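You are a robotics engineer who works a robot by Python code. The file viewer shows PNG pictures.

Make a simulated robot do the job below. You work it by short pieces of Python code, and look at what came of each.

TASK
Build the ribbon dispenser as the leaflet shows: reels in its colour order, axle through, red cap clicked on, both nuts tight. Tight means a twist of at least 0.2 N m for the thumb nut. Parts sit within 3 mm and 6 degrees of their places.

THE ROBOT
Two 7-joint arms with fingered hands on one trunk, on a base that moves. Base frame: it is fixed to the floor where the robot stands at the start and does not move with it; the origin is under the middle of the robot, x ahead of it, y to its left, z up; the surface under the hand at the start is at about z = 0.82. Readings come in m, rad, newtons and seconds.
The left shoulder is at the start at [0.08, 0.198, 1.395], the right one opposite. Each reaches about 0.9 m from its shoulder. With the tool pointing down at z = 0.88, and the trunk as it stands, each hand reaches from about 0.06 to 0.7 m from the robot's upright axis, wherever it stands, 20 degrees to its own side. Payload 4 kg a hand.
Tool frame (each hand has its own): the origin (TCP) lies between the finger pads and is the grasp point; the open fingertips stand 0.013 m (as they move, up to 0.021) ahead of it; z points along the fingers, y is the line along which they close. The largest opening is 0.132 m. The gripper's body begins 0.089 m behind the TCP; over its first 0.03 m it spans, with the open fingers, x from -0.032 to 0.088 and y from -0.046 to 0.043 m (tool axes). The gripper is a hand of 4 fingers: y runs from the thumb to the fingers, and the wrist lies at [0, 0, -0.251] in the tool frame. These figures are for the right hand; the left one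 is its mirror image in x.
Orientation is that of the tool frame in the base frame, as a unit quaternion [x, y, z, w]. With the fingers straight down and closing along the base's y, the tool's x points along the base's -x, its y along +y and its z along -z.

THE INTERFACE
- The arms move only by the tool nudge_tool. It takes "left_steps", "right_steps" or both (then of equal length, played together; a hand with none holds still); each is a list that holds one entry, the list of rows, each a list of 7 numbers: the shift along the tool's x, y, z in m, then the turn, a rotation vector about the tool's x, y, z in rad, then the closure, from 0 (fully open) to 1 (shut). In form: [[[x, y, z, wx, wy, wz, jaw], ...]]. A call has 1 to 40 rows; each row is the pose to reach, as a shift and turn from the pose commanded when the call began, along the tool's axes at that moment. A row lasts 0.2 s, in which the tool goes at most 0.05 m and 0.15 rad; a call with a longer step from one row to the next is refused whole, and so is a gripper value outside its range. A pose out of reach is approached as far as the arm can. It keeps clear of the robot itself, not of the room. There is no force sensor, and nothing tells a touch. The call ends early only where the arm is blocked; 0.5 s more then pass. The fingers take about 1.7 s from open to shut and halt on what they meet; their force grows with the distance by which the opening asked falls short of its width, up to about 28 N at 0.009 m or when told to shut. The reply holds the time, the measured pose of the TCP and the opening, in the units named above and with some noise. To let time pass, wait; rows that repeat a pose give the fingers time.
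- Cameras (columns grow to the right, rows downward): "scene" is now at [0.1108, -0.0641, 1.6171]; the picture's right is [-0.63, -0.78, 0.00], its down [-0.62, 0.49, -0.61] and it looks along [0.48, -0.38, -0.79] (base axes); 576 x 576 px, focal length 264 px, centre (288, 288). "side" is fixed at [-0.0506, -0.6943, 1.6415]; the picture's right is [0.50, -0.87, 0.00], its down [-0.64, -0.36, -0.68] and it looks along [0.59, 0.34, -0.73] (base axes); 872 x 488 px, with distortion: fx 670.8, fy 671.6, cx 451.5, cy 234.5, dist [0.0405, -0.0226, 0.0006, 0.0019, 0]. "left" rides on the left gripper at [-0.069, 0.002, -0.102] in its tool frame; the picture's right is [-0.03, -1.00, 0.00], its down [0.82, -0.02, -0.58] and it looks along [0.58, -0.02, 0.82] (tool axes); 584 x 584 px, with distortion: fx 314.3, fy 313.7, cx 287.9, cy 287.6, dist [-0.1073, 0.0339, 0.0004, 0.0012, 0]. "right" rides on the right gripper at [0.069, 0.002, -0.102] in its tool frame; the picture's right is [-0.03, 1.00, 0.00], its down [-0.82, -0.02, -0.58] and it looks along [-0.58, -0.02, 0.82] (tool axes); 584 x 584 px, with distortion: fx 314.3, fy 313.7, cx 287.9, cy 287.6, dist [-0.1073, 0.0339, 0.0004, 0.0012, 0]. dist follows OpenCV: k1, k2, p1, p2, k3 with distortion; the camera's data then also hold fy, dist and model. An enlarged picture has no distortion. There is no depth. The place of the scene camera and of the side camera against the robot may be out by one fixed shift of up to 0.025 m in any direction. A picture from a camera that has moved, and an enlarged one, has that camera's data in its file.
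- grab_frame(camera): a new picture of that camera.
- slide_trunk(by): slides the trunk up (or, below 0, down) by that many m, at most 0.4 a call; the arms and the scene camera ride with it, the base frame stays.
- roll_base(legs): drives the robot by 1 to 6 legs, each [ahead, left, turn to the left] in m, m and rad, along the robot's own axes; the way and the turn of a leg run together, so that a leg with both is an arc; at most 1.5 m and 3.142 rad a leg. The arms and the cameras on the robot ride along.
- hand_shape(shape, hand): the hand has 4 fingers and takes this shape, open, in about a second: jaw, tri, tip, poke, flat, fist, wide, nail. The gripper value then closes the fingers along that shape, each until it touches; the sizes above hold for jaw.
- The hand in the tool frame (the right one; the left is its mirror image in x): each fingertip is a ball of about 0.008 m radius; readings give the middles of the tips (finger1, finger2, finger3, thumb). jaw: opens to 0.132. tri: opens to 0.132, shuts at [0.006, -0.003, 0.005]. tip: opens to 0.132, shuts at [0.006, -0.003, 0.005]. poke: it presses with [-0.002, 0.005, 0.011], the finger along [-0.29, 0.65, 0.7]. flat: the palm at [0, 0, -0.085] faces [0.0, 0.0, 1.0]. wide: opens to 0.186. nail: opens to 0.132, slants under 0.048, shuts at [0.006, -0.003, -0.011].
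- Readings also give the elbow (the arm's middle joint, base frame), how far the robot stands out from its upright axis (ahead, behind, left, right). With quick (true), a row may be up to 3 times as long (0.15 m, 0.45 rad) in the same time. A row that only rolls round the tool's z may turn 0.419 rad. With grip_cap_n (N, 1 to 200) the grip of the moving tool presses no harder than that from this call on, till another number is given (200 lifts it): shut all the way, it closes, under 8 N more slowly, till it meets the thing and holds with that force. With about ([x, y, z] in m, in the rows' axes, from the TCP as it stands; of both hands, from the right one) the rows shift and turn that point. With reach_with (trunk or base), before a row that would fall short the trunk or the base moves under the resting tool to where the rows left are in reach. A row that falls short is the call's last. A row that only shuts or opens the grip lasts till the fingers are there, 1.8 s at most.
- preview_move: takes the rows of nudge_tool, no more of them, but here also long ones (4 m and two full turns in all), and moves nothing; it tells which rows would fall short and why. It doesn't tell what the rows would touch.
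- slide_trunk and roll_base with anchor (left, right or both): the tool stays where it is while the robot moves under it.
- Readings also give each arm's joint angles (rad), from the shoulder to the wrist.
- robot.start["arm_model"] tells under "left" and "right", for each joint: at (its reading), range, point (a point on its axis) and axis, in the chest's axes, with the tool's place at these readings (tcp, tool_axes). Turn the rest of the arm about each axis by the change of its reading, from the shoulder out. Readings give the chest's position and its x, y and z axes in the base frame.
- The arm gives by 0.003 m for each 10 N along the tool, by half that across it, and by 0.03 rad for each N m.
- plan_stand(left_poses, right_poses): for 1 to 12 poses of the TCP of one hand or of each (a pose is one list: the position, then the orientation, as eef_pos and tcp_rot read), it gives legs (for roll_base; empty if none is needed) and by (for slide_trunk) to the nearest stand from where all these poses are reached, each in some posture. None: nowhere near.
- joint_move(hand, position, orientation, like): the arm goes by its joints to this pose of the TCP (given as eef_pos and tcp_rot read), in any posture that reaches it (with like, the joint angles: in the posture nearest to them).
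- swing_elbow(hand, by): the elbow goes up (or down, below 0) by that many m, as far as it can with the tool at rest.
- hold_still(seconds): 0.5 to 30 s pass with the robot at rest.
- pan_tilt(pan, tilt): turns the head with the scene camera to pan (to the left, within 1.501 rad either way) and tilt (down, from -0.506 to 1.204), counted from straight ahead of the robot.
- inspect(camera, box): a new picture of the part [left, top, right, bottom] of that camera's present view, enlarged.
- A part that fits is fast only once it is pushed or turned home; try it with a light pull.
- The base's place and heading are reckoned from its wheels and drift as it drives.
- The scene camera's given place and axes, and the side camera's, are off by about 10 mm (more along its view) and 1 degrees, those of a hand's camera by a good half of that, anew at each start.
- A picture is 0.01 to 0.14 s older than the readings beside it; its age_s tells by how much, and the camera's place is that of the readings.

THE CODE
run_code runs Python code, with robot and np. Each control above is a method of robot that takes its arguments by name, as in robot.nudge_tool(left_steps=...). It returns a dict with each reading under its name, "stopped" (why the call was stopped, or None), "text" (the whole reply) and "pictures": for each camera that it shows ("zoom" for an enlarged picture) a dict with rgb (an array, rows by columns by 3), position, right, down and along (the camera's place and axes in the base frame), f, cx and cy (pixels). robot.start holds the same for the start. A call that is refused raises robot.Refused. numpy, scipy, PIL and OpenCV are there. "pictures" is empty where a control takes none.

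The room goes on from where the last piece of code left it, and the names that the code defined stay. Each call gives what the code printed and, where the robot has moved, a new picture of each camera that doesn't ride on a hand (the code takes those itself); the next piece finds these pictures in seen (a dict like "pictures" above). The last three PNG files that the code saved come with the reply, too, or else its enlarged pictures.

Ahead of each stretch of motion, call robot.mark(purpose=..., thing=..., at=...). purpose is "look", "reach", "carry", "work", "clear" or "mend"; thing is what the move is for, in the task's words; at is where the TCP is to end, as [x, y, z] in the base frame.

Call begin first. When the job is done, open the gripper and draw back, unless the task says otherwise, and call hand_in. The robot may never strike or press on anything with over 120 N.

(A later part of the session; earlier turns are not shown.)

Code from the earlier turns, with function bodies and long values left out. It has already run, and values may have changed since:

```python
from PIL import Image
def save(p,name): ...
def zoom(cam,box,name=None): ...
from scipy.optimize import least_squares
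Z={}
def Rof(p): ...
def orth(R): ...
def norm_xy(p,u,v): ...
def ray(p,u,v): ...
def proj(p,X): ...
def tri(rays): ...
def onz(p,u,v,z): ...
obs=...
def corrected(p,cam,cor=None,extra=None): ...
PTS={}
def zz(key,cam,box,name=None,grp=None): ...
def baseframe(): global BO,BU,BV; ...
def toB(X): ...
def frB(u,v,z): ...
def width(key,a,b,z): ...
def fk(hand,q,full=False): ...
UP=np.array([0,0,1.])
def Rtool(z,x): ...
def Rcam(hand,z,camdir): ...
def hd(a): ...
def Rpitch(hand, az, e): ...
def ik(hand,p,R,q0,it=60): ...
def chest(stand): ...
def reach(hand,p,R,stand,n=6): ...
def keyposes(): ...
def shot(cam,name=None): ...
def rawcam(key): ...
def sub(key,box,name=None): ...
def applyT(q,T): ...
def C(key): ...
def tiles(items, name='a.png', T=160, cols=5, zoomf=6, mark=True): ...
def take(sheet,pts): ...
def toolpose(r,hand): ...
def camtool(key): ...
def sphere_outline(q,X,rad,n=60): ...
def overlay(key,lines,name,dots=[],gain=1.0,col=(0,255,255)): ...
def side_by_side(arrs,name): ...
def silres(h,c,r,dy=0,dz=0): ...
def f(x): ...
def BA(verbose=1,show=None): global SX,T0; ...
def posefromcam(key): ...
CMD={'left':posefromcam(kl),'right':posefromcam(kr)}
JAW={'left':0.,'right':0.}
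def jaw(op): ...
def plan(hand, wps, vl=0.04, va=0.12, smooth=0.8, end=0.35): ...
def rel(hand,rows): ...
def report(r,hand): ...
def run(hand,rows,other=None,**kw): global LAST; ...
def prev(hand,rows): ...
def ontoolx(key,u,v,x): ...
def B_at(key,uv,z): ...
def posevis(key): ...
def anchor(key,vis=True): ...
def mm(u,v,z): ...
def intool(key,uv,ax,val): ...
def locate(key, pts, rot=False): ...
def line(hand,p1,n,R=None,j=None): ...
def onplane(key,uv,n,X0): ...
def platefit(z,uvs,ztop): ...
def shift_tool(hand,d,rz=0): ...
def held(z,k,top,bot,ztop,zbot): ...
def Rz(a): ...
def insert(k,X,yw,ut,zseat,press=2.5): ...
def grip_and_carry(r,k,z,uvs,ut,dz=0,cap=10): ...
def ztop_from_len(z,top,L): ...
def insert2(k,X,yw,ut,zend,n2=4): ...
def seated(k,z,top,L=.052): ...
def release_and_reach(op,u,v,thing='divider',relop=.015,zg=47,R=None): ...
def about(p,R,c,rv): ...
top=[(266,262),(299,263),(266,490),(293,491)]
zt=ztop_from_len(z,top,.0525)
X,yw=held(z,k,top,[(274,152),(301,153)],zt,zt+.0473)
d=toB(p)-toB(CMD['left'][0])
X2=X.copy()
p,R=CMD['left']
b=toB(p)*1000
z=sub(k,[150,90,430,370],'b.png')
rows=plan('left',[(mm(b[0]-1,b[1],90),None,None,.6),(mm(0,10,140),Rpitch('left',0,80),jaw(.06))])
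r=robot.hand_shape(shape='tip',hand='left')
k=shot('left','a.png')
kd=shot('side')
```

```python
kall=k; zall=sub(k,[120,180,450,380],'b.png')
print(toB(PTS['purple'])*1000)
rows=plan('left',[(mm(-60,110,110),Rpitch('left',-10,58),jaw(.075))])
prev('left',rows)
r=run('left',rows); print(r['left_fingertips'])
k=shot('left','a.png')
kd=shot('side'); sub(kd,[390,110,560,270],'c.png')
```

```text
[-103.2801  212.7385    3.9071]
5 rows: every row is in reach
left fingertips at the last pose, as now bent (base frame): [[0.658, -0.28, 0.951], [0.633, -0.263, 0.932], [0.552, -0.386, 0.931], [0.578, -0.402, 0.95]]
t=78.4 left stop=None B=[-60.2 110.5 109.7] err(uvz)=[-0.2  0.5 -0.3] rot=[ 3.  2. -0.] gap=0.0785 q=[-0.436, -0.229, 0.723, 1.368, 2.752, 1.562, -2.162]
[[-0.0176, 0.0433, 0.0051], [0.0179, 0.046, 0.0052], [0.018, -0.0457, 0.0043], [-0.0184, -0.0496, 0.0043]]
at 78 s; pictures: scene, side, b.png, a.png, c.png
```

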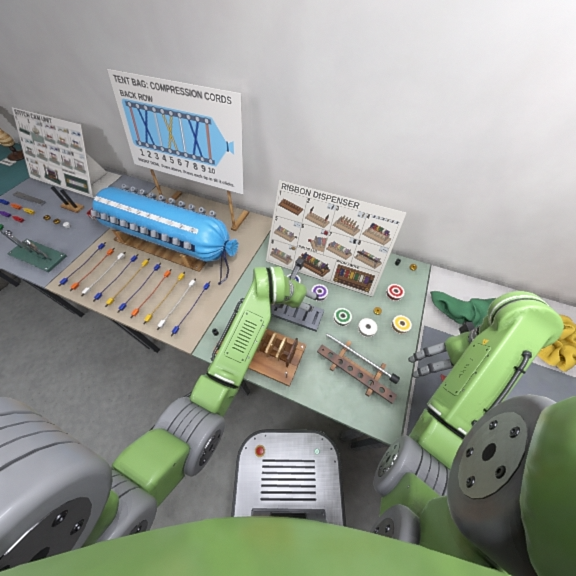

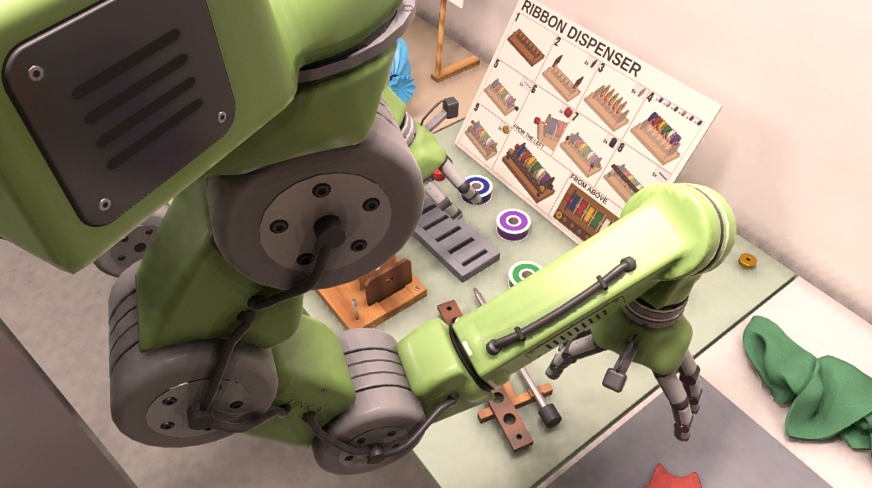

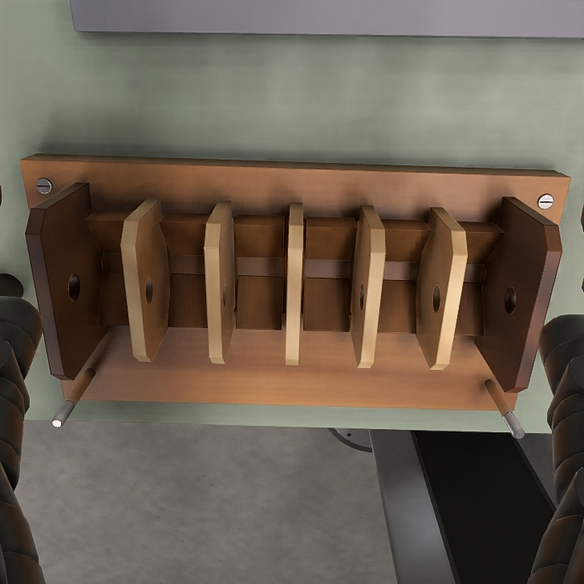

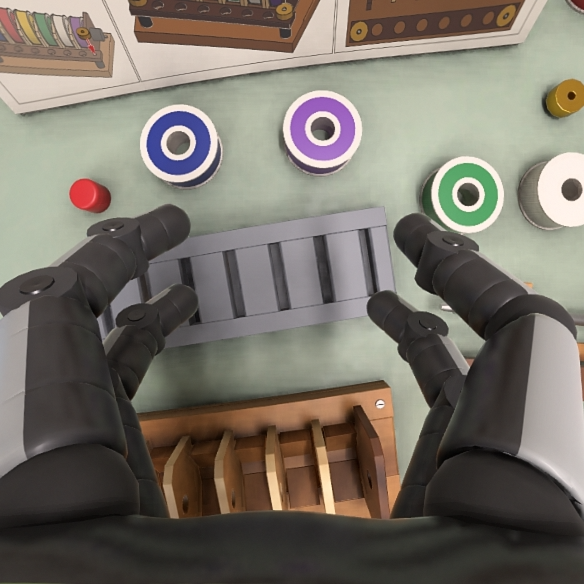

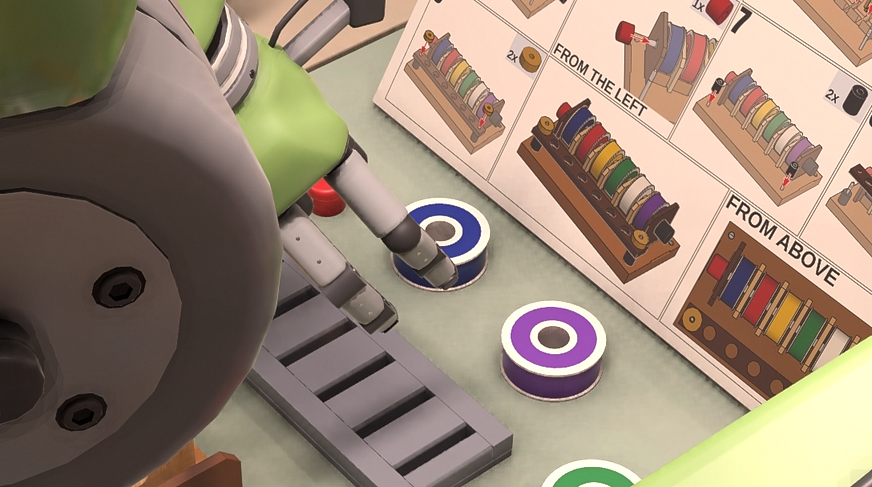

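```python
kpre=k
za=sub(k,[0,190,230,420],'a.png'); zb=sub(k,[350,190,580,420],'b.png')
kd=shot('side'); zh=sub(kd,[540,270,720,450],'c.png')
```

```text
at 78 s; pictures: a.png, b.png, c.png
```

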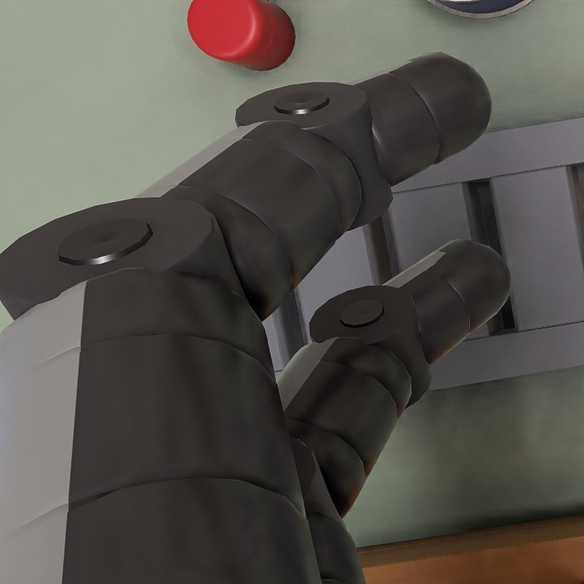

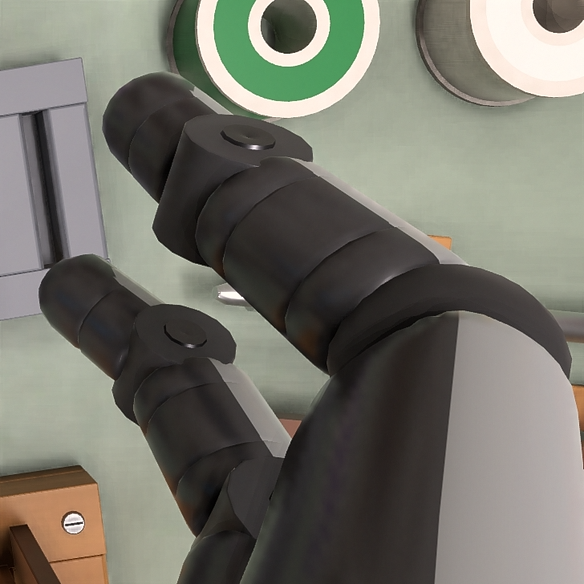

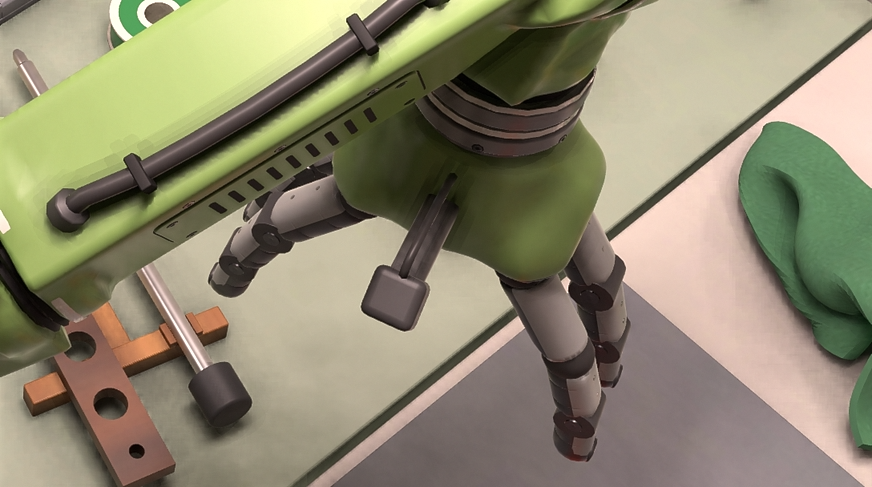

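```python
for nm,z,uv,x in [('dip near',za,(301,102),-.0274),('dip far',za,(362,314),.0086),('pip near',za,(104,241),-.029),('dip thumb',zb,(247,138),-.0274),('dip farR',zb,(185,333),.0086)]:
    print(nm,np.round(intool(z,uv,0,x)*1000,1))
pr,Rr_=toolpose(robot.start,'right')
def T_(X): return np.round(Rr_.T@(X-pr)*1000)
for a,b in [((188,227),(390,488)),((212,236),(367,502)),((222,300),(361,555)),((188,227),(410,500)),((212,236),(390,488))]:
    X,e=tri([ray(C('D4'),*a),ray(C('S3'),*b)]); print(T_(X),np.round(e,4))
def tool2w(p,R,X): return p+np.array(X)/1000@R.T
def circ(zc,rad,cx=0): 
    t=np.linspace(0,2*np.pi,40); return np.c_[cx+rad*np.cos(t),rad*np.sin(t),0*t+zc]
def boxl(lo,hi):
    L=[]
    for i in range(3):
        for a in(0,1):
            for b in(0,1):
                p=[0,0,0];j,k_=(i+1)%3,(i+2)%3;p[j]=(lo,hi)[a][j];p[k_]=(lo,hi)[b][k_];q=list(p);p[i]=lo[i];q[i]=hi[i];L.append(np.array([p,q],float))
    return L
shapes=[circ(-150,34),circ(-175,34),circ(-251,45)]+boxl((-32,-46,-119),(32,46,-89))+boxl((-56,-15,-215),(-36,15,-175))
zz_=[]
for key in ['side','scene']:
    q=C(key); a=overlay(key,[proj(q,tool2w(pr,Rr_,s)) for s in shapes],None)
    box=(280,110,460,380) if key=='side' else (290,235,400,365)
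    zz_.append(np.array(Image.fromarray(a).crop(box).resize((int((box[2]-box[0])*600/(box[3]-box[1])),600),Image.LANCZOS)))
side_by_side(zz_,'a.png')
```

```text
dip near [-27.4  55.  -15. ]
dip far [  8.6  55.6 -15.8]
pip near [-29.   56.  -49.7]
dip thumb [-27.4 -50.9 -17.9]
dip farR [  8.6 -54.4 -15.5]
[ -46.   -1. -140.] [0.0015 0.0015]
[ -56.    0. -126.] [0.0003 0.0003]
[-56.   0. -96.] [0.0023 0.0023]
[ -40.   -3. -143.] [0.0018 0.0018]
[ -51.   -5. -134.] [0.0006 0.0006]
at 78 s; pictures: a.png
```

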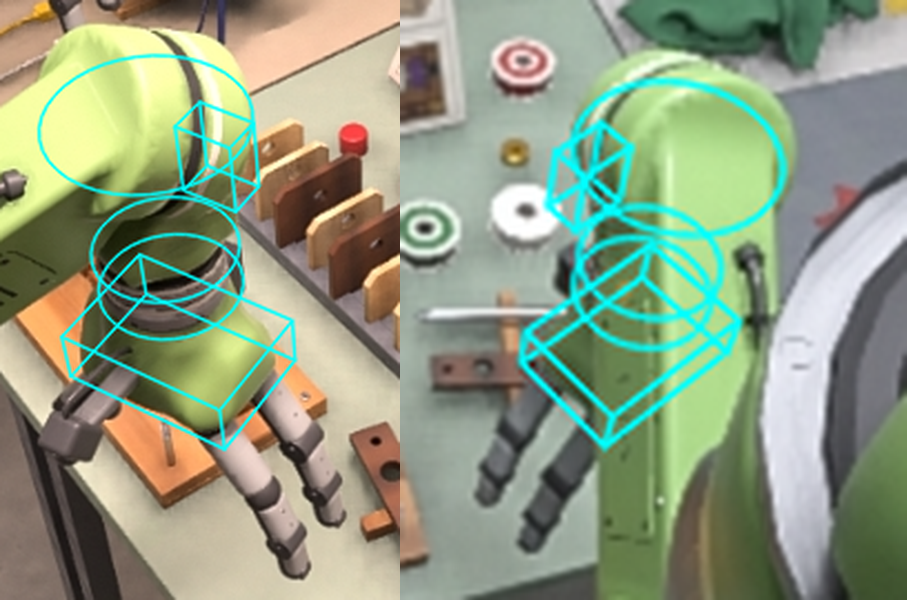

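```python
def finger(ytip):
    yd=np.interp(ytip,[8,19,46,74],[25,33,55,78]); zd_=np.interp(ytip,[8,19,46,74],[-11,-12.5,-15.5,-17]); yp=np.interp(ytip,[8,19,46,74],[39,44,57,67])
    J=[(ytip,5,8.5),(yd,zd_,10),(yp,-48,11.5),(31,-89,12.5)]; S=[]
    for a,b in zip(J,J[1:]):
        for t in np.linspace(0,1,9)[:-1]: S.append(np.array(a)*(1-t)+np.array(b)*t)
    return np.array(S)
def handspheres(hand,yt_cam,yt_far=None,fin=False):
    # spheres in tool frame (mm); camera side is +x for right
    yt_far=yt_cam if yt_far is None else yt_far; S=[];N=[]
    for x,yt,nm in[(18,yt_cam,'fingerCam'),(-18,yt_far,'fingerFar')]:
        for s in(1,-1):
            for y,z,rr in finger(yt): S.append((x,s*y,z,rr));N.append(nm)
    for x in(-24,0,24):
        for y in(-38,-19,0,19,38):
            for z in(-96,-112): S.append((x,y,z,8));N.append('palm')
    for z in(-135,-150,-175): S.append((0,0,z,36));N.append('flange')
    S+=[(0,0,-210,42),(0,0,-251,50)];N+=['wrist']*2
    for x,z in[(72,-102),(78,-110),(55,-120)]: S.append((x,0,z,13));N.append('camera')
    if fin:
        for x,z in[(-50,-102),(-50,-122)]: S.append((x,0,z,6));N.append('fin')
    S=np.array(S,float)
    if hand=='left': S[:,0]*=-1
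    return S,N
def sd_box(P,c,h,ang=0):
    d=P-c; ca,sa=np.cos(ang),np.sin(ang); d=np.c_[d[:,0]*ca+d[:,1]*sa,-d[:,0]*sa+d[:,1]*ca,d[:,2]]
    q=np.abs(d)-h; return np.linalg.norm(np.maximum(q,0),axis=1)+np.minimum(q.max(1),0)
def sd_cyl(P,c,ax,rad,hh):
    d=P-c; ax=np.array(ax,float); t=d@ax; q=np.c_[np.linalg.norm(d-np.outer(t,ax),axis=1)-rad,np.abs(t)-hh]
    return np.linalg.norm(np.maximum(q,0),axis=1)+np.minimum(q.max(1),0)
def sd_plate(P,u,hw,top):
    v=np.abs(P[:,1]+37.8); z=P[:,2]; poly=np.array([(0,top),(hw-8,top),(hw,top-8),(hw,-5)]); Q=np.c_[v,z]; dm=np.full(len(P),1e9)
    for a,b in zip(poly,poly[1:]):
        t=np.clip((Q-a)@(b-a)/((b-a)@(b-a)),0,1); dm=np.minimum(dm,np.linalg.norm(Q-a-np.outer(t,b-a),axis=1))
    inside=(v<hw)&(z<top)&(v+z<hw+top-8); dm[inside]*=-1
    q=np.c_[dm,np.abs(P[:,0]-u)-3]; return np.linalg.norm(np.maximum(q,0),axis=1)+np.minimum(q.max(1),0)
Bm=lambda n: toB(PTS[n])*1000
OB={'table':lambda P:P[:,2]+16,'base':lambda P:sd_box(P,np.array([0,-55.5,-8]),np.array([130,67.5,8])),
'rack':lambda P:sd_box(P,np.array([-23,109,-8]),np.array([119,40,8]),-.017),
'leaflet':lambda P:sd_box(np.c_[P[:,0],(P[:,1]-274)*.88-(P[:,2]+16)*.475,(P[:,1]-274)*.475+(P[:,2]+16)*.88],np.array([-72,2,150]),np.array([210,2,150])),
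'leaffoot':lambda P:sd_box(P,np.array([-72,350,-15]),np.array([210,76,1.5]))}
for i in range(7): OB[f'plate{i+1}']=(lambda P,i=i: sd_plate(P,102-34*i,40 if i in(0,6) else 34,57 if i in(0,6) else 48.3))
for i in range(6):
    for s in(1,-1): OB[f'wedge{i+1}{s}']=(lambda P,i=i,s=s: sd_box(P,np.array([85-34*i,-37.9+s*24,8]),np.array([11.3,3,9.6])))
for s in(1,-1): OB[f'stud{s}']=(lambda P,s=s: sd_cyl(P,np.array([s*112.2,-103.9,23]),(0,0,1),3,23))
for n,rad,h in[(c,29,20) for c in['blue','red','yellow','green','white','purple']]+[('cap',12,18),('nut1',14,11.5),('nut2',14,11.5),('sp1',9,21),('sp2',9,21)]:
    OB[n]=(lambda P,c=Bm(n),rad=rad,h=h: sd_cyl(P,np.array([c[0],c[1],-16+h/2]),(0,0,1),rad,h/2))
bl,br=Bm('barL'),Bm('barR'); bang=np.arctan2(bl[1]-br[1],bl[0]-br[0]); bdir=np.array([np.cos(bang),np.sin(bang),0])
OB['bar']=lambda P:sd_box(P,(bl+br)/2-[0,0,4],np.array([125,14,4]),bang)
at_=Bm('axtip'); OB['axle']=lambda P:np.minimum(sd_cyl(P,at_-bdir*110,bdir,5,110),sd_cyl(P,at_-bdir*232,bdir,12,12))
OB['stand']=lambda P:np.minimum(*[sd_box(P,(bl+br)/2+bdir*s*60+np.array([-bdir[1],bdir[0],0])*22-[0,0,14],np.array([6,52,8]),bang) for s in(1,-1)])
def clearance(hand,p,R,yc,yf=None,skip=(),n=4,fin=False):
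    S,N=handspheres(hand,yc,yf,fin); P=toB(p+S[:,:3]/1000@R.T)*1000; out=[]
    for nm,f in OB.items():
        if nm in skip: continue
        d=f(P)-S[:,3]; i=d.argmin(); out.append((round(float(d[i]),1),nm,N[i]))
    return sorted(out)[:n]
def pinchpt(hand): return np.array([-.018 if hand=='right' else .018,0,.005])
def pose_pinch(hand,X,R): return X-R@pinchpt(hand)
print('bar angle',np.degrees(bang))
for e in(18,22,26):
  for dl in (4,8):
    for i,az in[(1,-90),(5,-90),(6,-90)]:
        R=Rpitch('right',az,90+e); X=mm(85-34*(i-1),-37.8,33.6+dl)
        print(e,dl,i,clearance('right',pose_pinch('right',X,R),R,34,37,n=3),'open',clearance('right',pose_pinch('right',X,R),R,41,41,n=1))
gone=[]
for c in ['blue','red','yellow','green','white','purple']:
    gone.append(c)
    for e in(20,25):
        res=[]
        for az in range(-30,100,10):
            R=Rpitch('right',az,e); X=PTS[c]-[0,0,.0095]-.006*hd(az)
            res.append((az,clearance('right',pose_pinch('right',X,R),R,46,skip=gone+['table'],n=1,fin=True)[0][0]))
        print(c,e,res)
```

```text
bar angle 13.701229575310185
18 4 1 [(2.7, 'wedge2-1', 'fingerCam'), (2.8, 'plate3', 'fingerCam'), (2.9, 'wedge21', 'fingerCam')] open [(5.5, 'plate1', 'fingerFar')]
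18 4 5 [(-1.3, 'plate7', 'fingerCam'), (2.7, 'wedge6-1', 'fingerCam'), (2.9, 'wedge61', 'fingerCam')] open [(2.8, 'plate7', 'fingerCam')]
18 4 6 [(1.4, 'plate7', 'fingerFar'), (5.8, 'plate6', 'fingerFar'), (11.6, 'stud-1', 'fingerCam')] open [(3.0, 'plate7', 'fingerFar')]
18 8 1 [(2.9, 'plate3', 'fingerCam'), (5.5, 'plate1', 'fingerFar'), (5.7, 'plate2', 'fingerFar')] open [(5.5, 'plate1', 'fingerFar')]
18 8 5 [(-0.6, 'plate7', 'fingerCam'), (5.7, 'plate6', 'fingerFar'), (5.9, 'plate5', 'fingerFar')] open [(2.8, 'plate7', 'fingerCam')]
18 8 6 [(2.1, 'plate7', 'fingerFar'), (5.9, 'plate6', 'fingerFar'), (11.7, 'stud-1', 'fingerCam')] open [(3.4, 'plate7', 'fingerFar')]
22 4 1 [(1.0, 'wedge2-1', 'fingerCam'), (1.1, 'wedge21', 'fingerCam'), (2.9, 'plate3', 'fingerCam')] open [(5.5, 'plate1', 'fingerFar')]
22 4 5 [(-2.4, 'plate7', 'fingerCam'), (1.0, 'wedge6-1', 'fingerCam'), (1.1, 'wedge61', 'fingerCam')] open [(2.2, 'plate7', 'fingerCam')]
22 4 6 [(0.5, 'plate7', 'fingerFar'), (5.8, 'plate6', 'fingerFar'), (11.8, 'stud-1', 'fingerCam')] open [(2.4, 'plate7', 'fingerFar')]
22 8 1 [(2.9, 'plate3', 'fingerCam'), (4.1, 'wedge2-1', 'fingerCam'), (4.2, 'wedge21', 'fingerCam')] open [(5.5, 'plate1', 'fingerFar')]
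22 8 5 [(-1.8, 'plate7', 'fingerCam'), (4.1, 'wedge6-1', 'fingerCam'), (4.2, 'wedge61', 'fingerCam')] open [(2.6, 'plate7', 'fingerCam')]
22 8 6 [(1.4, 'plate7', 'fingerFar'), (5.9, 'plate6', 'fingerFar'), (11.8, 'stud-1', 'fingerCam')] open [(2.8, 'plate7', 'fingerFar')]
26 4 1 [(-0.4, 'wedge2-1', 'fingerCam'), (-0.2, 'wedge21', 'fingerCam'), (2.9, 'plate3', 'fingerCam')] open [(5.5, 'plate1', 'fingerFar')]
26 4 5 [(-2.8, 'plate7', 'fingerCam'), (-0.4, 'wedge6-1', 'fingerCam'), (-0.2, 'wedge61', 'fingerCam')] open [(1.9, 'plate7', 'fingerCam')]
26 4 6 [(-0.4, 'plate7', 'fingerFar'), (5.8, 'plate6', 'fingerFar'), (11.9, 'stud-1', 'fingerCam')] open [(1.7, 'plate7', 'fingerFar')]
26 8 1 [(2.2, 'wedge2-1', 'fingerCam'), (2.4, 'wedge21', 'fingerCam'), (2.9, 'plate3', 'fingerCam')] open [(5.5, 'plate1', 'fingerFar')]
26 8 5 [(-2.6, 'plate7', 'fingerCam'), (2.2, 'wedge6-1', 'fingerCam'), (2.4, 'wedge61', 'fingerCam')] open [(2.1, 'plate7', 'fingerCam')]
26 8 6 [(0.6, 'plate7', 'fingerFar'), (5.9, 'plate6', 'fingerFar'), (11.9, 'stud-1', 'fingerCam')] open [(2.2, 'plate7', 'fingerFar')]
blue 20 [(-30, -5.1), (-20, -5.9), (-10, -5.1), (0, -5.1), (10, -5.1), (20, -5.1), (30, -5.1), (40, -5.1), (50, -5.1), (60, -4.4), (70, -3.6), (80, -9.1), (90, -9.1)]
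blue 25 [(-30, 0.2), (-20, -2.5), (-10, -2.3), (0, 1.8), (10, 4.6), (20, 3.5), (30, -0.5), (40, -0.8), (50, -1.5), (60, -2.0), (70, -1.5), (80, 0.5), (90, 0.0)]
red 20 [(-30, -13.1), (-20, -11.7), (-10, -5.3), (0, 2.0), (10, -9.1), (20, -9.1), (30, -9.1), (40, 7.3), (50, 6.1), (60, 6.6), (70, 7.6), (80, 13.1), (90, 21.9)]
red 25 [(-30, -12.4), (-20, -12.2), (-10, -4.9), (0, 2.0), (10, 0.6), (20, 0.6), (30, 0.6), (40, 9.7), (50, 12.1), (60, 10.9), (70, 10.7), (80, 15.1), (90, 22.5)]
yellow 20 [(-30, 0.7), (-20, -1.5), (-10, -1.2), (0, 4.1), (10, 11.9), (20, 18.6), (30, 25.6), (40, 33.1), (50, 38.3), (60, 41.8), (70, 46.9), (80, 53.2), (90, 60.3)]
yellow 25 [(-30, 5.2), (-20, 3.0), (-10, 2.7), (0, 6.2), (10, 12.4), (20, 18.5), (30, 25.3), (40, 33.0), (50, 36.4), (60, 39.4), (70, 44.1), (80, 50.2), (90, 57.2)]
green 20 [(-30, -14.1), (-20, -5.9), (-10, -4.3), (0, -3.4), (10, -9.5), (20, -12.5), (30, -11.3), (40, -10.1), (50, -7.5), (60, -3.5), (70, 0.7), (80, -2.5), (90, -3.4)]
green 25 [(-30, -3.7), (-20, -4.2), (-10, -2.8), (0, -2.4), (10, -9.6), (20, -10.9), (30, -9.7), (40, -7.8), (50, -4.3), (60, 0.6), (70, 6.0), (80, 1.2), (90, 0.9)]
white 20 [(-30, -1.1), (-20, -2.0), (-10, -1.3), (0, 0.8), (10, -5.7), (20, -6.4), (30, -3.1), (40, 4.4), (50, 12.5), (60, 17.5), (70, 12.9), (80, 7.1), (90, 0.7)]
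white 25 [(-30, 2.7), (-20, 5.7), (-10, 6.1), (0, 3.7), (10, -0.2), (20, 0.2), (30, 5.9), (40, 9.7), (50, 14.5), (60, 18.5), (70, 12.8), (80, 7.1), (90, 1.4)]
purple 20 [(-30, -5.1), (-20, -5.1), (-10, -5.1), (0, -9.5), (10, -5.1), (20, -4.4), (30, -4.1), (40, -5.8), (50, -7.0), (60, -7.4), (70, -7.6), (80, -6.4), (90, -3.0)]
purple 25 [(-30, -1.8), (-20, 0.7), (-10, 4.6), (0, 4.6), (10, 4.2), (20, 1.2), (30, -1.3), (40, -3.4), (50, -5.0), (60, -6.0), (70, -6.2), (80, -5.2), (90, -2.4)]
at 78 s; pictures: none, as the robot has not moved
```

```python
s1=tiles([(kpre,n) for n in ['blue','purple','green','white','cap','nut1','screwR','cBR','rackBR','leafR']],'a.png',zoomf=3,T=180)
```

```text
at 78 s; pictures: a.png
```

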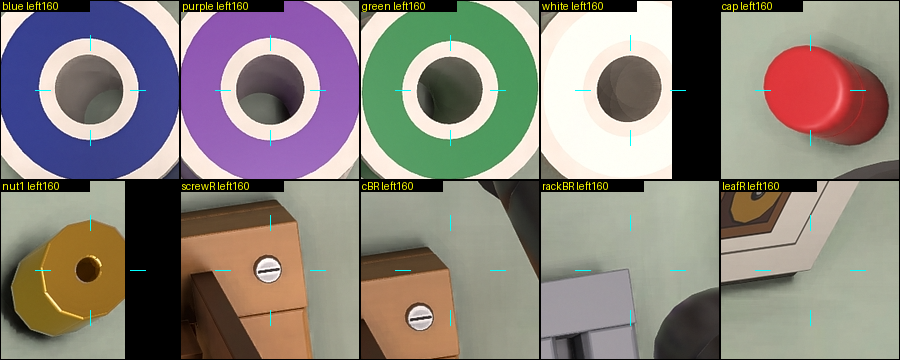

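```python
take(s1,[(89,89),(270,89),(450,90),(629,89),(807,88),(89,270),(267.5,269.5),(449,268),(630,268)])
obs['screwL'].append((zall,43.5,185.5)); obs['screwR'].append((zall,545,201.5)); obs['studL'].append((zall,56.5,423))
BA(1,show=['blue','purple','green','white','cap','screwL'])
gone=['blue']
R=Rpitch('left',5,28); X=PTS['blue']-[0,0,.0092]-.006*hd(5); p=pose_pinch('left',X,R)
print(clearance('left',p,R,46,skip=gone,fin=True))
Rp=Rpitch('left',90,118); Xp=mm(85,-37.8,33.6+7); pp=pose_pinch('left',Xp,Rp)
print(clearance('left',pp,Rp,34.5,36.5))
robot.mark(purpose='reach',thing='blue reel',at=p.tolist())
rows=plan('left',[(p-.02*hd(5)+[0,0,.04],R,jaw(.078)),(p+[0,0,.012],R,None,.5)])
prev('left',rows)
```

```text
rms 0.6716041870399871 T0 [-0.0025  0.0001  0.0016] SX [ 8.0887 -0.2575 -0.2245]
  big p7tn D4 side0 [ 2.3546 -3.7352]
  big p5tf D4 side0 [-4.2057  1.2033]
  big rackBR D4 side0 [ 0.7823 -2.8252]
left [ 1.1  1.9 -0.   1.8  3.1 -9.7] sd [0.5 0.8 1.2 1.7 1.3 1.7]
right [ 2.9  2.5 11.3  2.3 -3.9 -1.6] sd [0.5 0.8 1.3 1.6 1.8 1.7]
BO [ 0.5241 -0.2312  0.8377] 67.04728521154497
screwL [ 0.571  -0.1207  0.8388] [120.   0.   1.] [0.8 0.7 1.3]
green [ 0.5829 -0.4801  0.8418] [-206.3  151.1    4.1] [0.6 0.6 1.3]
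white [ 0.5438 -0.5574  0.8418] [-292.7  145.3    4.1] [0.6 0.7 1.3]
purple [ 0.6795 -0.4091  0.8417] [-103.2  212.5    4. ] [0.6 0.6 1.3]
blue [ 0.7256 -0.3134  0.8417] [  2.9 217.6   4. ] [0.7 0.7 1.3]
cap [ 0.7341 -0.2314  0.8389] [ 81.7 193.4   1.2] [0.9 0.7 1.6]
[(2.3, 'table', 'fingerFar'), (4.6, 'cap', 'fingerFar'), (10.7, 'rack', 'fin'), (12.3, 'purple', 'fingerFar')]
[(-0.2, 'plate1', 'fingerFar'), (5.7, 'plate2', 'fingerFar'), (11.6, 'stud1', 'fingerCam'), (14.1, 'wedge1-1', 'fingerCam')]
8 rows: left hand would fall short: row 4 (row 4: joint 5 at its end (1 is at the shoulder); short by 0.007 m and 0.035 rad; another posture of the arm reaches the last pose; with reach_with the robot looks for a place from which the rows are in reach)
left fingertips at the last pose, as now bent (base frame): [[0.751, -0.276, 0.876], [0.735, -0.27, 0.844], [0.708, -0.355, 0.844], [0.722, -0.366, 0.875]]
at 78 s; pictures: scene, side
```

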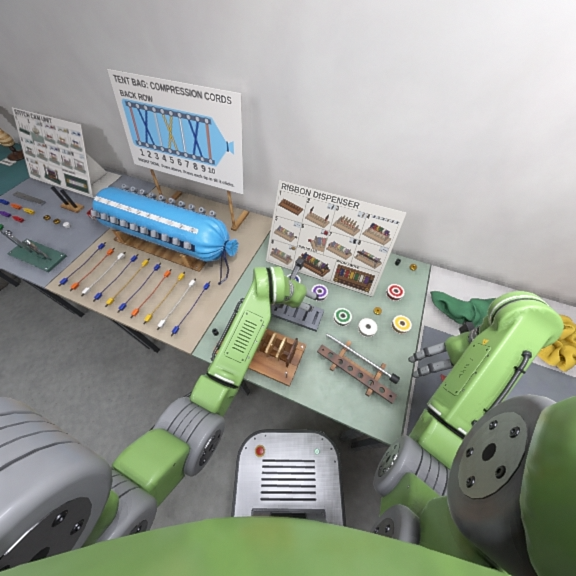

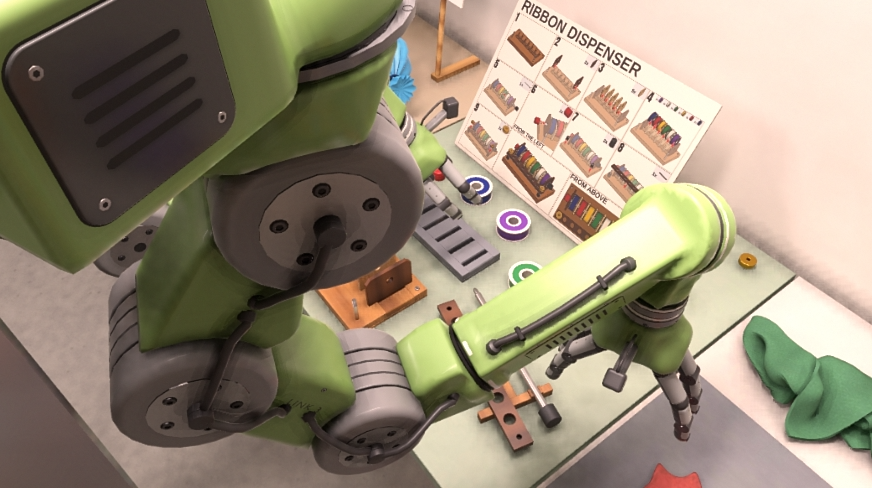

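```python
def pv(hand,wps,vl=.05,va=.3):
    rows=plan(hand,wps,vl=vl,va=va,smooth=0.3)
    st=max(1,int(np.ceil(len(rows)/40))); rr=rows[::-1][::st][::-1]
    r=robot.preview_move(**{hand+'_steps':[rel(hand,rr)]}); return f"{len(rr)} rows: "+r['text'].split('\n')[0]
def pathclear(hand,rows,skip=(),fin=False):
    w=[]
    for i,(p,R,j) in enumerate(rows):
        y=8+66*(1-j); c=clearance(hand,p,R,y,skip=skip,n=1,fin=fin)[0]; w.append((c[0],i)+c[1:])
    return sorted(w)[:2]
for az in (15,22,30,40):
    R=Rpitch('left',az,28); X=PTS['blue']-[0,0,.0092]-.006*hd(az); p=pose_pinch('left',X,R)
    print(az,clearance('left',p,R,46,skip=gone+['table'],fin=True,n=3))
    print('   ',pv('left',[(p-.02*hd(az)+[0,0,.05],R,None),(p,R,None),(p+[0,0,.07],R,None),(mm(70,50,130),Rpitch('left',65,75),None),(pp+[0,0,.075],Rp,None),(pp,Rp,None)]))
```

```text
15 [(7.0, 'purple', 'fingerFar'), (8.0, 'rack', 'fingerFar'), (12.2, 'cap', 'fingerFar')]
    14 rows: every row is in reach
22 [(3.7, 'purple', 'fingerFar'), (5.9, 'rack', 'fingerFar'), (17.1, 'cap', 'fingerFar')]
    14 rows: every row is in reach
30 [(1.6, 'purple', 'fingerFar'), (3.8, 'rack', 'fingerFar'), (21.5, 'cap', 'fingerFar')]
    14 rows: every row is in reach
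40 [(1.6, 'rack', 'fingerFar'), (1.8, 'purple', 'fingerFar'), (24.0, 'leaffoot', 'fingerFar')]
    15 rows: every row is in reach
at 78 s; pictures: scene, side
```

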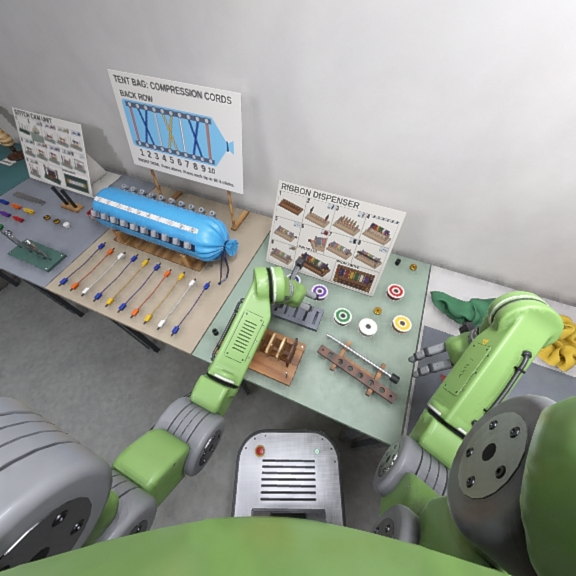

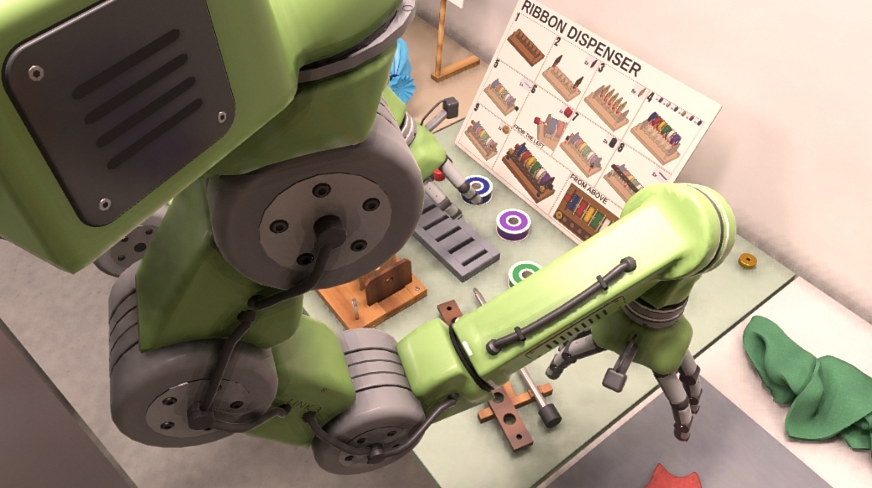

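```python
az,e=17,27
R=Rpitch('left',az,e); X=PTS['blue']-[0,0,.0092]-.006*hd(az); p=pose_pinch('left',X,R)
r=robot.hand_shape(shape='jaw',hand='left'); JAW['left']=0.
rows=plan('left',[(p-.015*hd(az)+[0,0,.055],R,jaw(.08)),(p+[0,0,.016],R,jaw(.076),.5)])
print(pathclear('left',rows,fin=True)); pr_=prev('left',rows)
assert 'every row' in pr_['text']
r=run('left',rows); print(r['left_fingertips'])
k=shot('left','a.png'); print(toB(posefromcam(k)[0])*1000)
kd=shot('side'); sub(kd,[390,110,560,270],'c.png')
```

```text
[(10.1, 9, 'blue', 'fingerFar'), (14.0, 8, 'blue', 'fingerFar')]
10 rows: every row is in reach
left fingertips at the last pose, as now bent (base frame): [[0.746, -0.244, 0.88], [0.73, -0.242, 0.848], [0.714, -0.386, 0.847], [0.73, -0.389, 0.879]]
t=81.8 left stop=None B=[  0.6 218.2  28.1] err(uvz)=[-1.7  2.8 -1. ] rot=[ 3. 10. -0.] gap=0.0751 q=[-0.501, 0.168, 0.133, 1.035, 2.054, 0.515, -0.613]
[[-0.0178, 0.044, 0.005], [0.0179, 0.0436, 0.0057], [0.0178, -0.0433, 0.0044], [-0.0183, -0.0463, 0.0044]]
[  1.721  219.9637  28.6185]
at 82 s; pictures: scene, side, a.png, c.png
```

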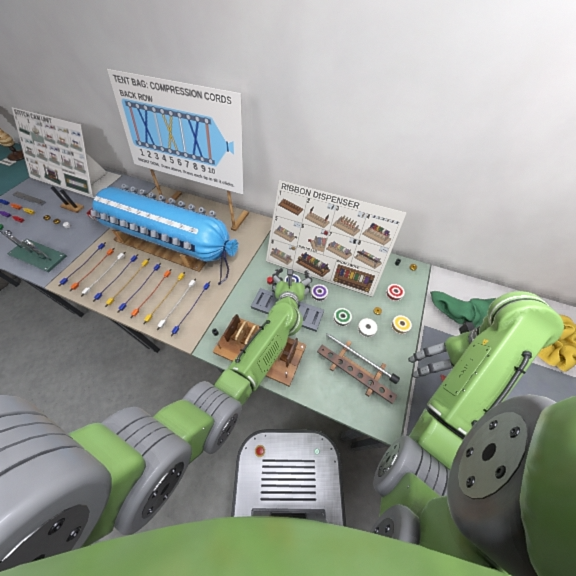

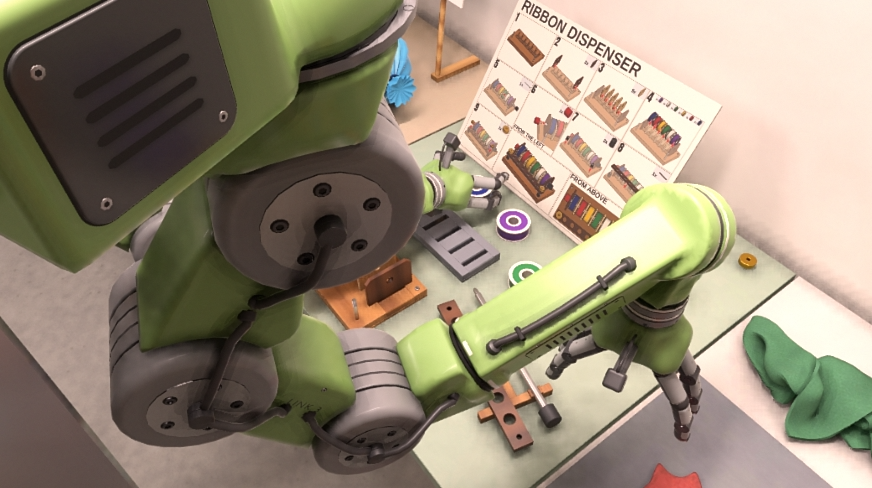

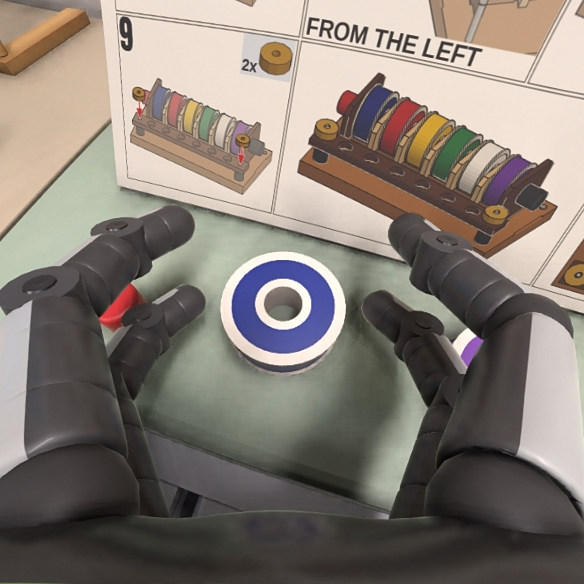

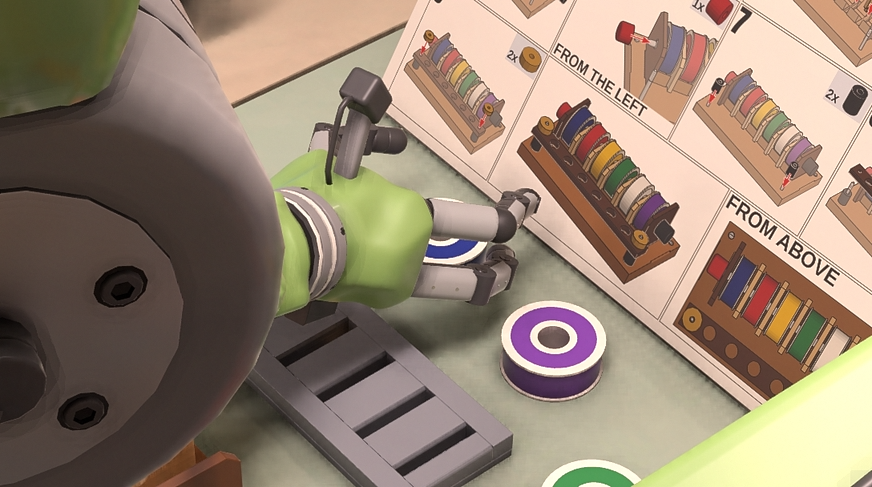

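```python
from scipy.ndimage import map_coordinates, gaussian_filter
def circpts(c,n,rad,t):
    n=n/np.linalg.norm(n); a=np.cross(n,[.3,.9,.2]); a/=np.linalg.norm(a); b=np.cross(n,a)
    return c+rad*(np.outer(np.cos(t),a)+np.outer(np.sin(t),b))
def fitcircles(z,q,c,n,rads,signs,freeN=False,freeR=False,fixz=False,w0=14,name='a.png',minG=5):
    img=gaussian_filter(Z[z]['rgb'].astype(float).min(2),1.0); c=np.array(c,float); n=np.array(n,float); rads=np.array(rads,float); c0=c.copy()
    t=np.linspace(0,2*np.pi,120,endpoint=False)
    for w in (w0,6,3):
        E=[]
        for j,(rad,sg) in enumerate(zip(rads,signs)):
            a=proj(q,circpts(c,n,rad,t)); b=proj(q,circpts(c,n,rad+.0002,t)); tg=np.roll(a,-1,0)-np.roll(a,1,0); nn=np.c_[tg[:,1],-tg[:,0]]; nn/=np.linalg.norm(nn,axis=1)[:,None]; nn*=np.sign(((b-a)*nn).sum(1))[:,None]
            s=np.arange(-w,w+.01,.25); P=a[:,None]+s[None,:,None]*nn[:,None]
            g=np.gradient(map_coordinates(img,[P[...,1],P[...,0]],order=1,mode='nearest'),.25,axis=1); g=np.abs(g) if sg==0 else g*sg
            i=g.argmax(1); ok=(g.max(1)>minG)&(i>0)&(i<len(s)-1)
            for m in np.where(ok)[0]: E.append((j,*P[m,i[m]]))
        E=np.array(E); D=np.array([ray(q,u,v)[1] for u,v in E[:,1:]]); o=q['position']; ji=E[:,0].astype(int)
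        a_=np.cross(n,[.3,.9,.2]);a_/=np.linalg.norm(a_);b_=np.cross(n,a_)
        def un(x):
            nn=n+(x[3]*a_+x[4]*b_)*30*freeN; return c+x[:3],nn/np.linalg.norm(nn),rads+x[5:]*freeR
        def f(x):
            cc,nn,rr=un(x); X=o+D*(((cc-o)@nn)/(D@nn))[:,None]
            return np.r_[(np.linalg.norm(X-cc,axis=1)-rr[ji])*np.sqrt(np.abs(D@nn)),x[3:]*1e-3,(cc-c0)@n*(30 if fixz else 0)]*1000
        s_=least_squares(f,np.zeros(5+len(rads)),x_scale=.001,loss='cauchy',f_scale=.15); c,n,rads=un(s_.x)
    overlay(z,[proj(q,circpts(c,n,rad,np.linspace(0,2*np.pi,90))) for rad in rads],name,col=(255,0,255))
    print('pts',len(E),'med res',np.round(np.median(np.abs(s_.fun[:len(E)])),3),'rads',rads*1000)
    return c,n
z=sub(k,[205,235,365,395])
c,n=fitcircles(z,C(z),PTS['blue'],UP,[.029,.0245,.0128],[-1,1,-1],freeR=True,fixz=True)
print(toB(c)*1000)
c2,n2=fitcircles(z,C(z),PTS['blue'],UP,[.029],[-1],name='b.png'); print(toB(c2)*1000)
pk,Rk=posevis(k); print('pinch',toB(pk+Rk@pinchpt('left'))*1000,'cmd',toB(CMD['left'][0]+CMD['left'][1]@pinchpt('left'))*1000,'target',toB(X)*1000)
```

```text
pts 360 med res 0.031 rads [28.9628 23.9659 13.0232]
[  2.4277 219.9364   3.9645]
pts 120 med res 0.032 rads [29.]
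[  2.4281 219.9521   3.7855]
pinch [  0.8341 216.3968  10.302 ] cmd [  1.1512 211.8539  10.7645] target [  1.1512 211.8539  -5.2355]
at 82 s; pictures: a.png, b.png
```

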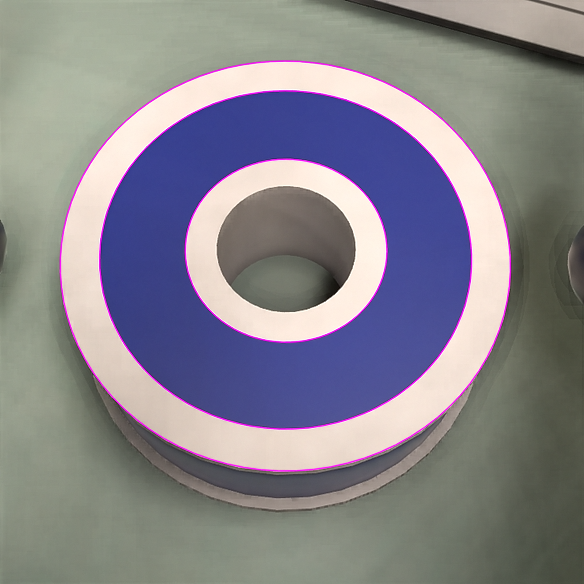

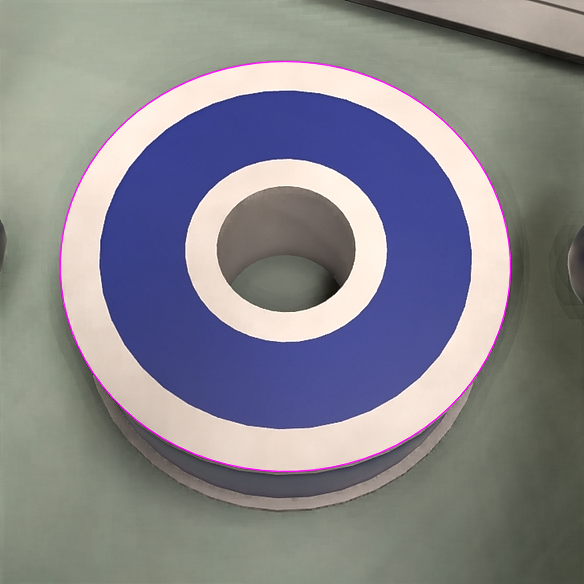

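```python
o,d=ray(C(z),285,510); 
from scipy.optimize import brentq
tt=brentq(lambda t:np.linalg.norm((o+d*t-c2)[:2])-.029,.1,.16) ; print('lower rim z',toB(o+d*tt)*1000)
def goto_pinch(hand,k,c,az,dl=.006,dz=.0092):
    pk,Rk=posevis(k); want=c-[0,0,dz]-dl*hd(az); d=want-(pk+Rk@pinchpt(hand)); print('delta',np.round(np.array([d@BU,d@BV,d[2]])*1000,1))
    return CMD[hand][0]+d
p1=goto_pinch('left',k,c2,az)
R=CMD['left'][1]
rows=line('left',p1,3,j=jaw(.07))
r=run('left',rows)
k=shot('left'); z=sub(k,[185,215,385,415])
c3,_=fitcircles(z,C(z),c2,UP,[.029,.024,.013],[-1,1,-1],name='a.png'); pk,Rk=posevis(k); d=pk+Rk@pinchpt('left')-c3; print('pinch - top centre (along,side,z)',np.round(np.array([d@hd(az),d@hd(az+90),d[2]])*1000,1))
```

```text
lower rim z [ -6.7527 192.4437 -17.1879]
delta [ -0.2  -2.2 -15.7]
t=82.9 left stop=None B=[  2.3 215.4  12.3] err(uvz)=[ 0.2  2.2 -1.1] rot=[ 3. 10. -0.] gap=0.0698 q=[-0.501, 0.199, 0.08, 1.014, 1.984, 0.489, -0.522]
pts 360 med res 0.036 rads [29. 24. 13.]
pinch - top centre (along,side,z) [ -7.    0.2 -10.6]
at 83 s; pictures: scene, side, a.png
```

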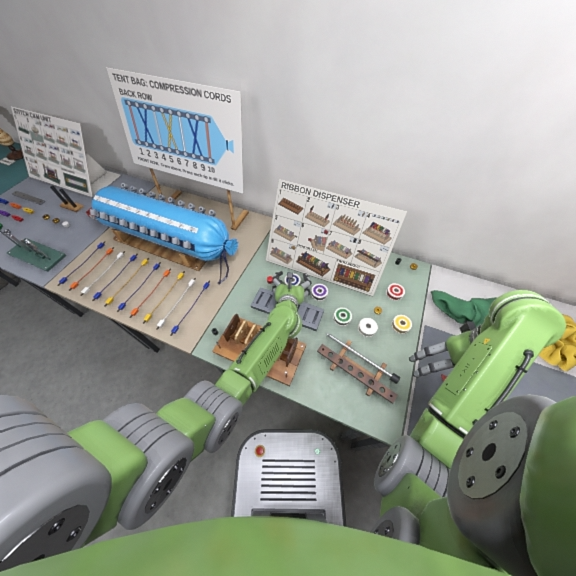

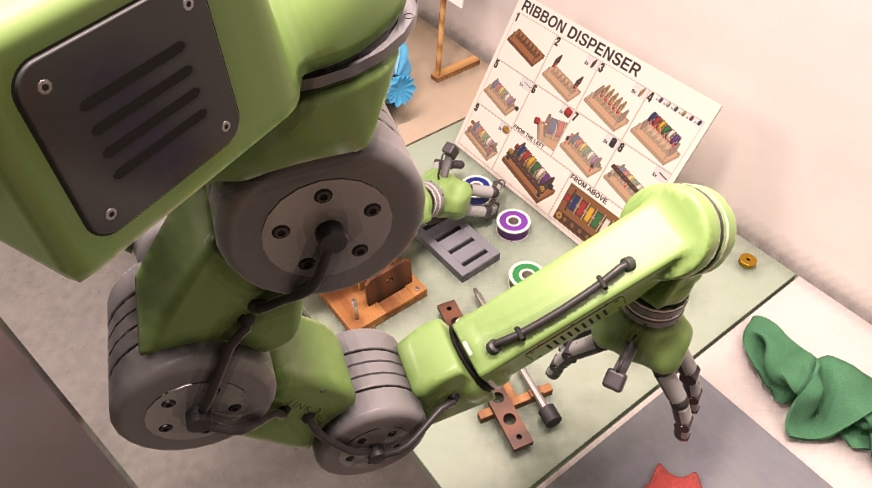

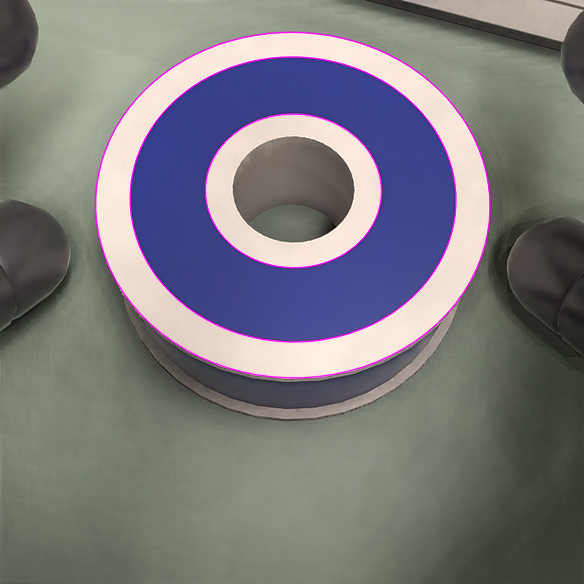

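```python
p,R=CMD['left']; p=p+.0015*hd(az)+[0,0,.0005]
r=run('left',[(p,R,jaw(.060)),(p,R,jaw(.052))],grip_cap_n=200); print(r['left_fingertips'])
robot.mark(purpose='carry',thing='blue reel',at=pp.tolist())
r=run('left',line('left',p+[0,0,.03],3)); print(r['left_fingertips'])
k=shot('left'); z=sub(k,[185,215,385,415])
def reel_in_hand(hand,k,z,e,c0=None,n0=None,name='a.png',w0=14,signs=[-1,1,-1],rads=[.029,.024,.013]):
    s=1 if hand=='right' else -1; er=np.radians(e)
    n=np.array([s*np.cos(er),0,-np.sin(er)]) if n0 is None else n0
    fw=np.array([s*np.sin(er),0,np.cos(er)])
    c=pinchpt(hand)+.0105*n+.006*fw if c0 is None else c0
    c,n=fitcircles(z,camtool(z),c,n,rads,signs,freeN=True,name=name,w0=w0)
    print('top centre (tool)',c*1000,'normal',n,'e',np.degrees(np.arctan2(-n[2],s*n[0])),'roll',np.degrees(n[1])); return c,n
ch,nh=reel_in_hand('left',k,z,e)
```

```text
t=84.1 left stop=None B=[  3.8 215.9  11.8] err(uvz)=[ 1.3  1.2 -2.1] rot=[ 2. 13. -1.] gap=0.0497 q=[-0.499, 0.202, 0.082, 1.011, 1.988, 0.487, -0.525]
[[-0.0185, 0.0306, 0.0052], [0.018, 0.0361, 0.0057], [0.0181, -0.0353, 0.005], [-0.018, -0.0323, 0.0055]]
t=85.1 left stop=None B=[  2.2 215.2  43.1] err(uvz)=[-0.3  0.6 -0.8] rot=[ 2.  9. -3.] gap=0.0522 q=[-0.501, 0.11, 0.197, 1.094, 2.147, 0.562, -0.742]
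[[-0.0176, 0.0345, 0.0051], [0.0179, 0.0351, 0.005], [0.0181, -0.0353, 0.005], [-0.0189, -0.034, 0.0046]]
pts 358 med res 0.039 rads [29. 24. 13.]
top centre (tool) [6.6827 0.2188 6.754 ] normal [-0.9249  0.0097 -0.3802] e 22.345570081634605 roll 0.5549039420971932
at 85 s; pictures: scene, side, a.png
```

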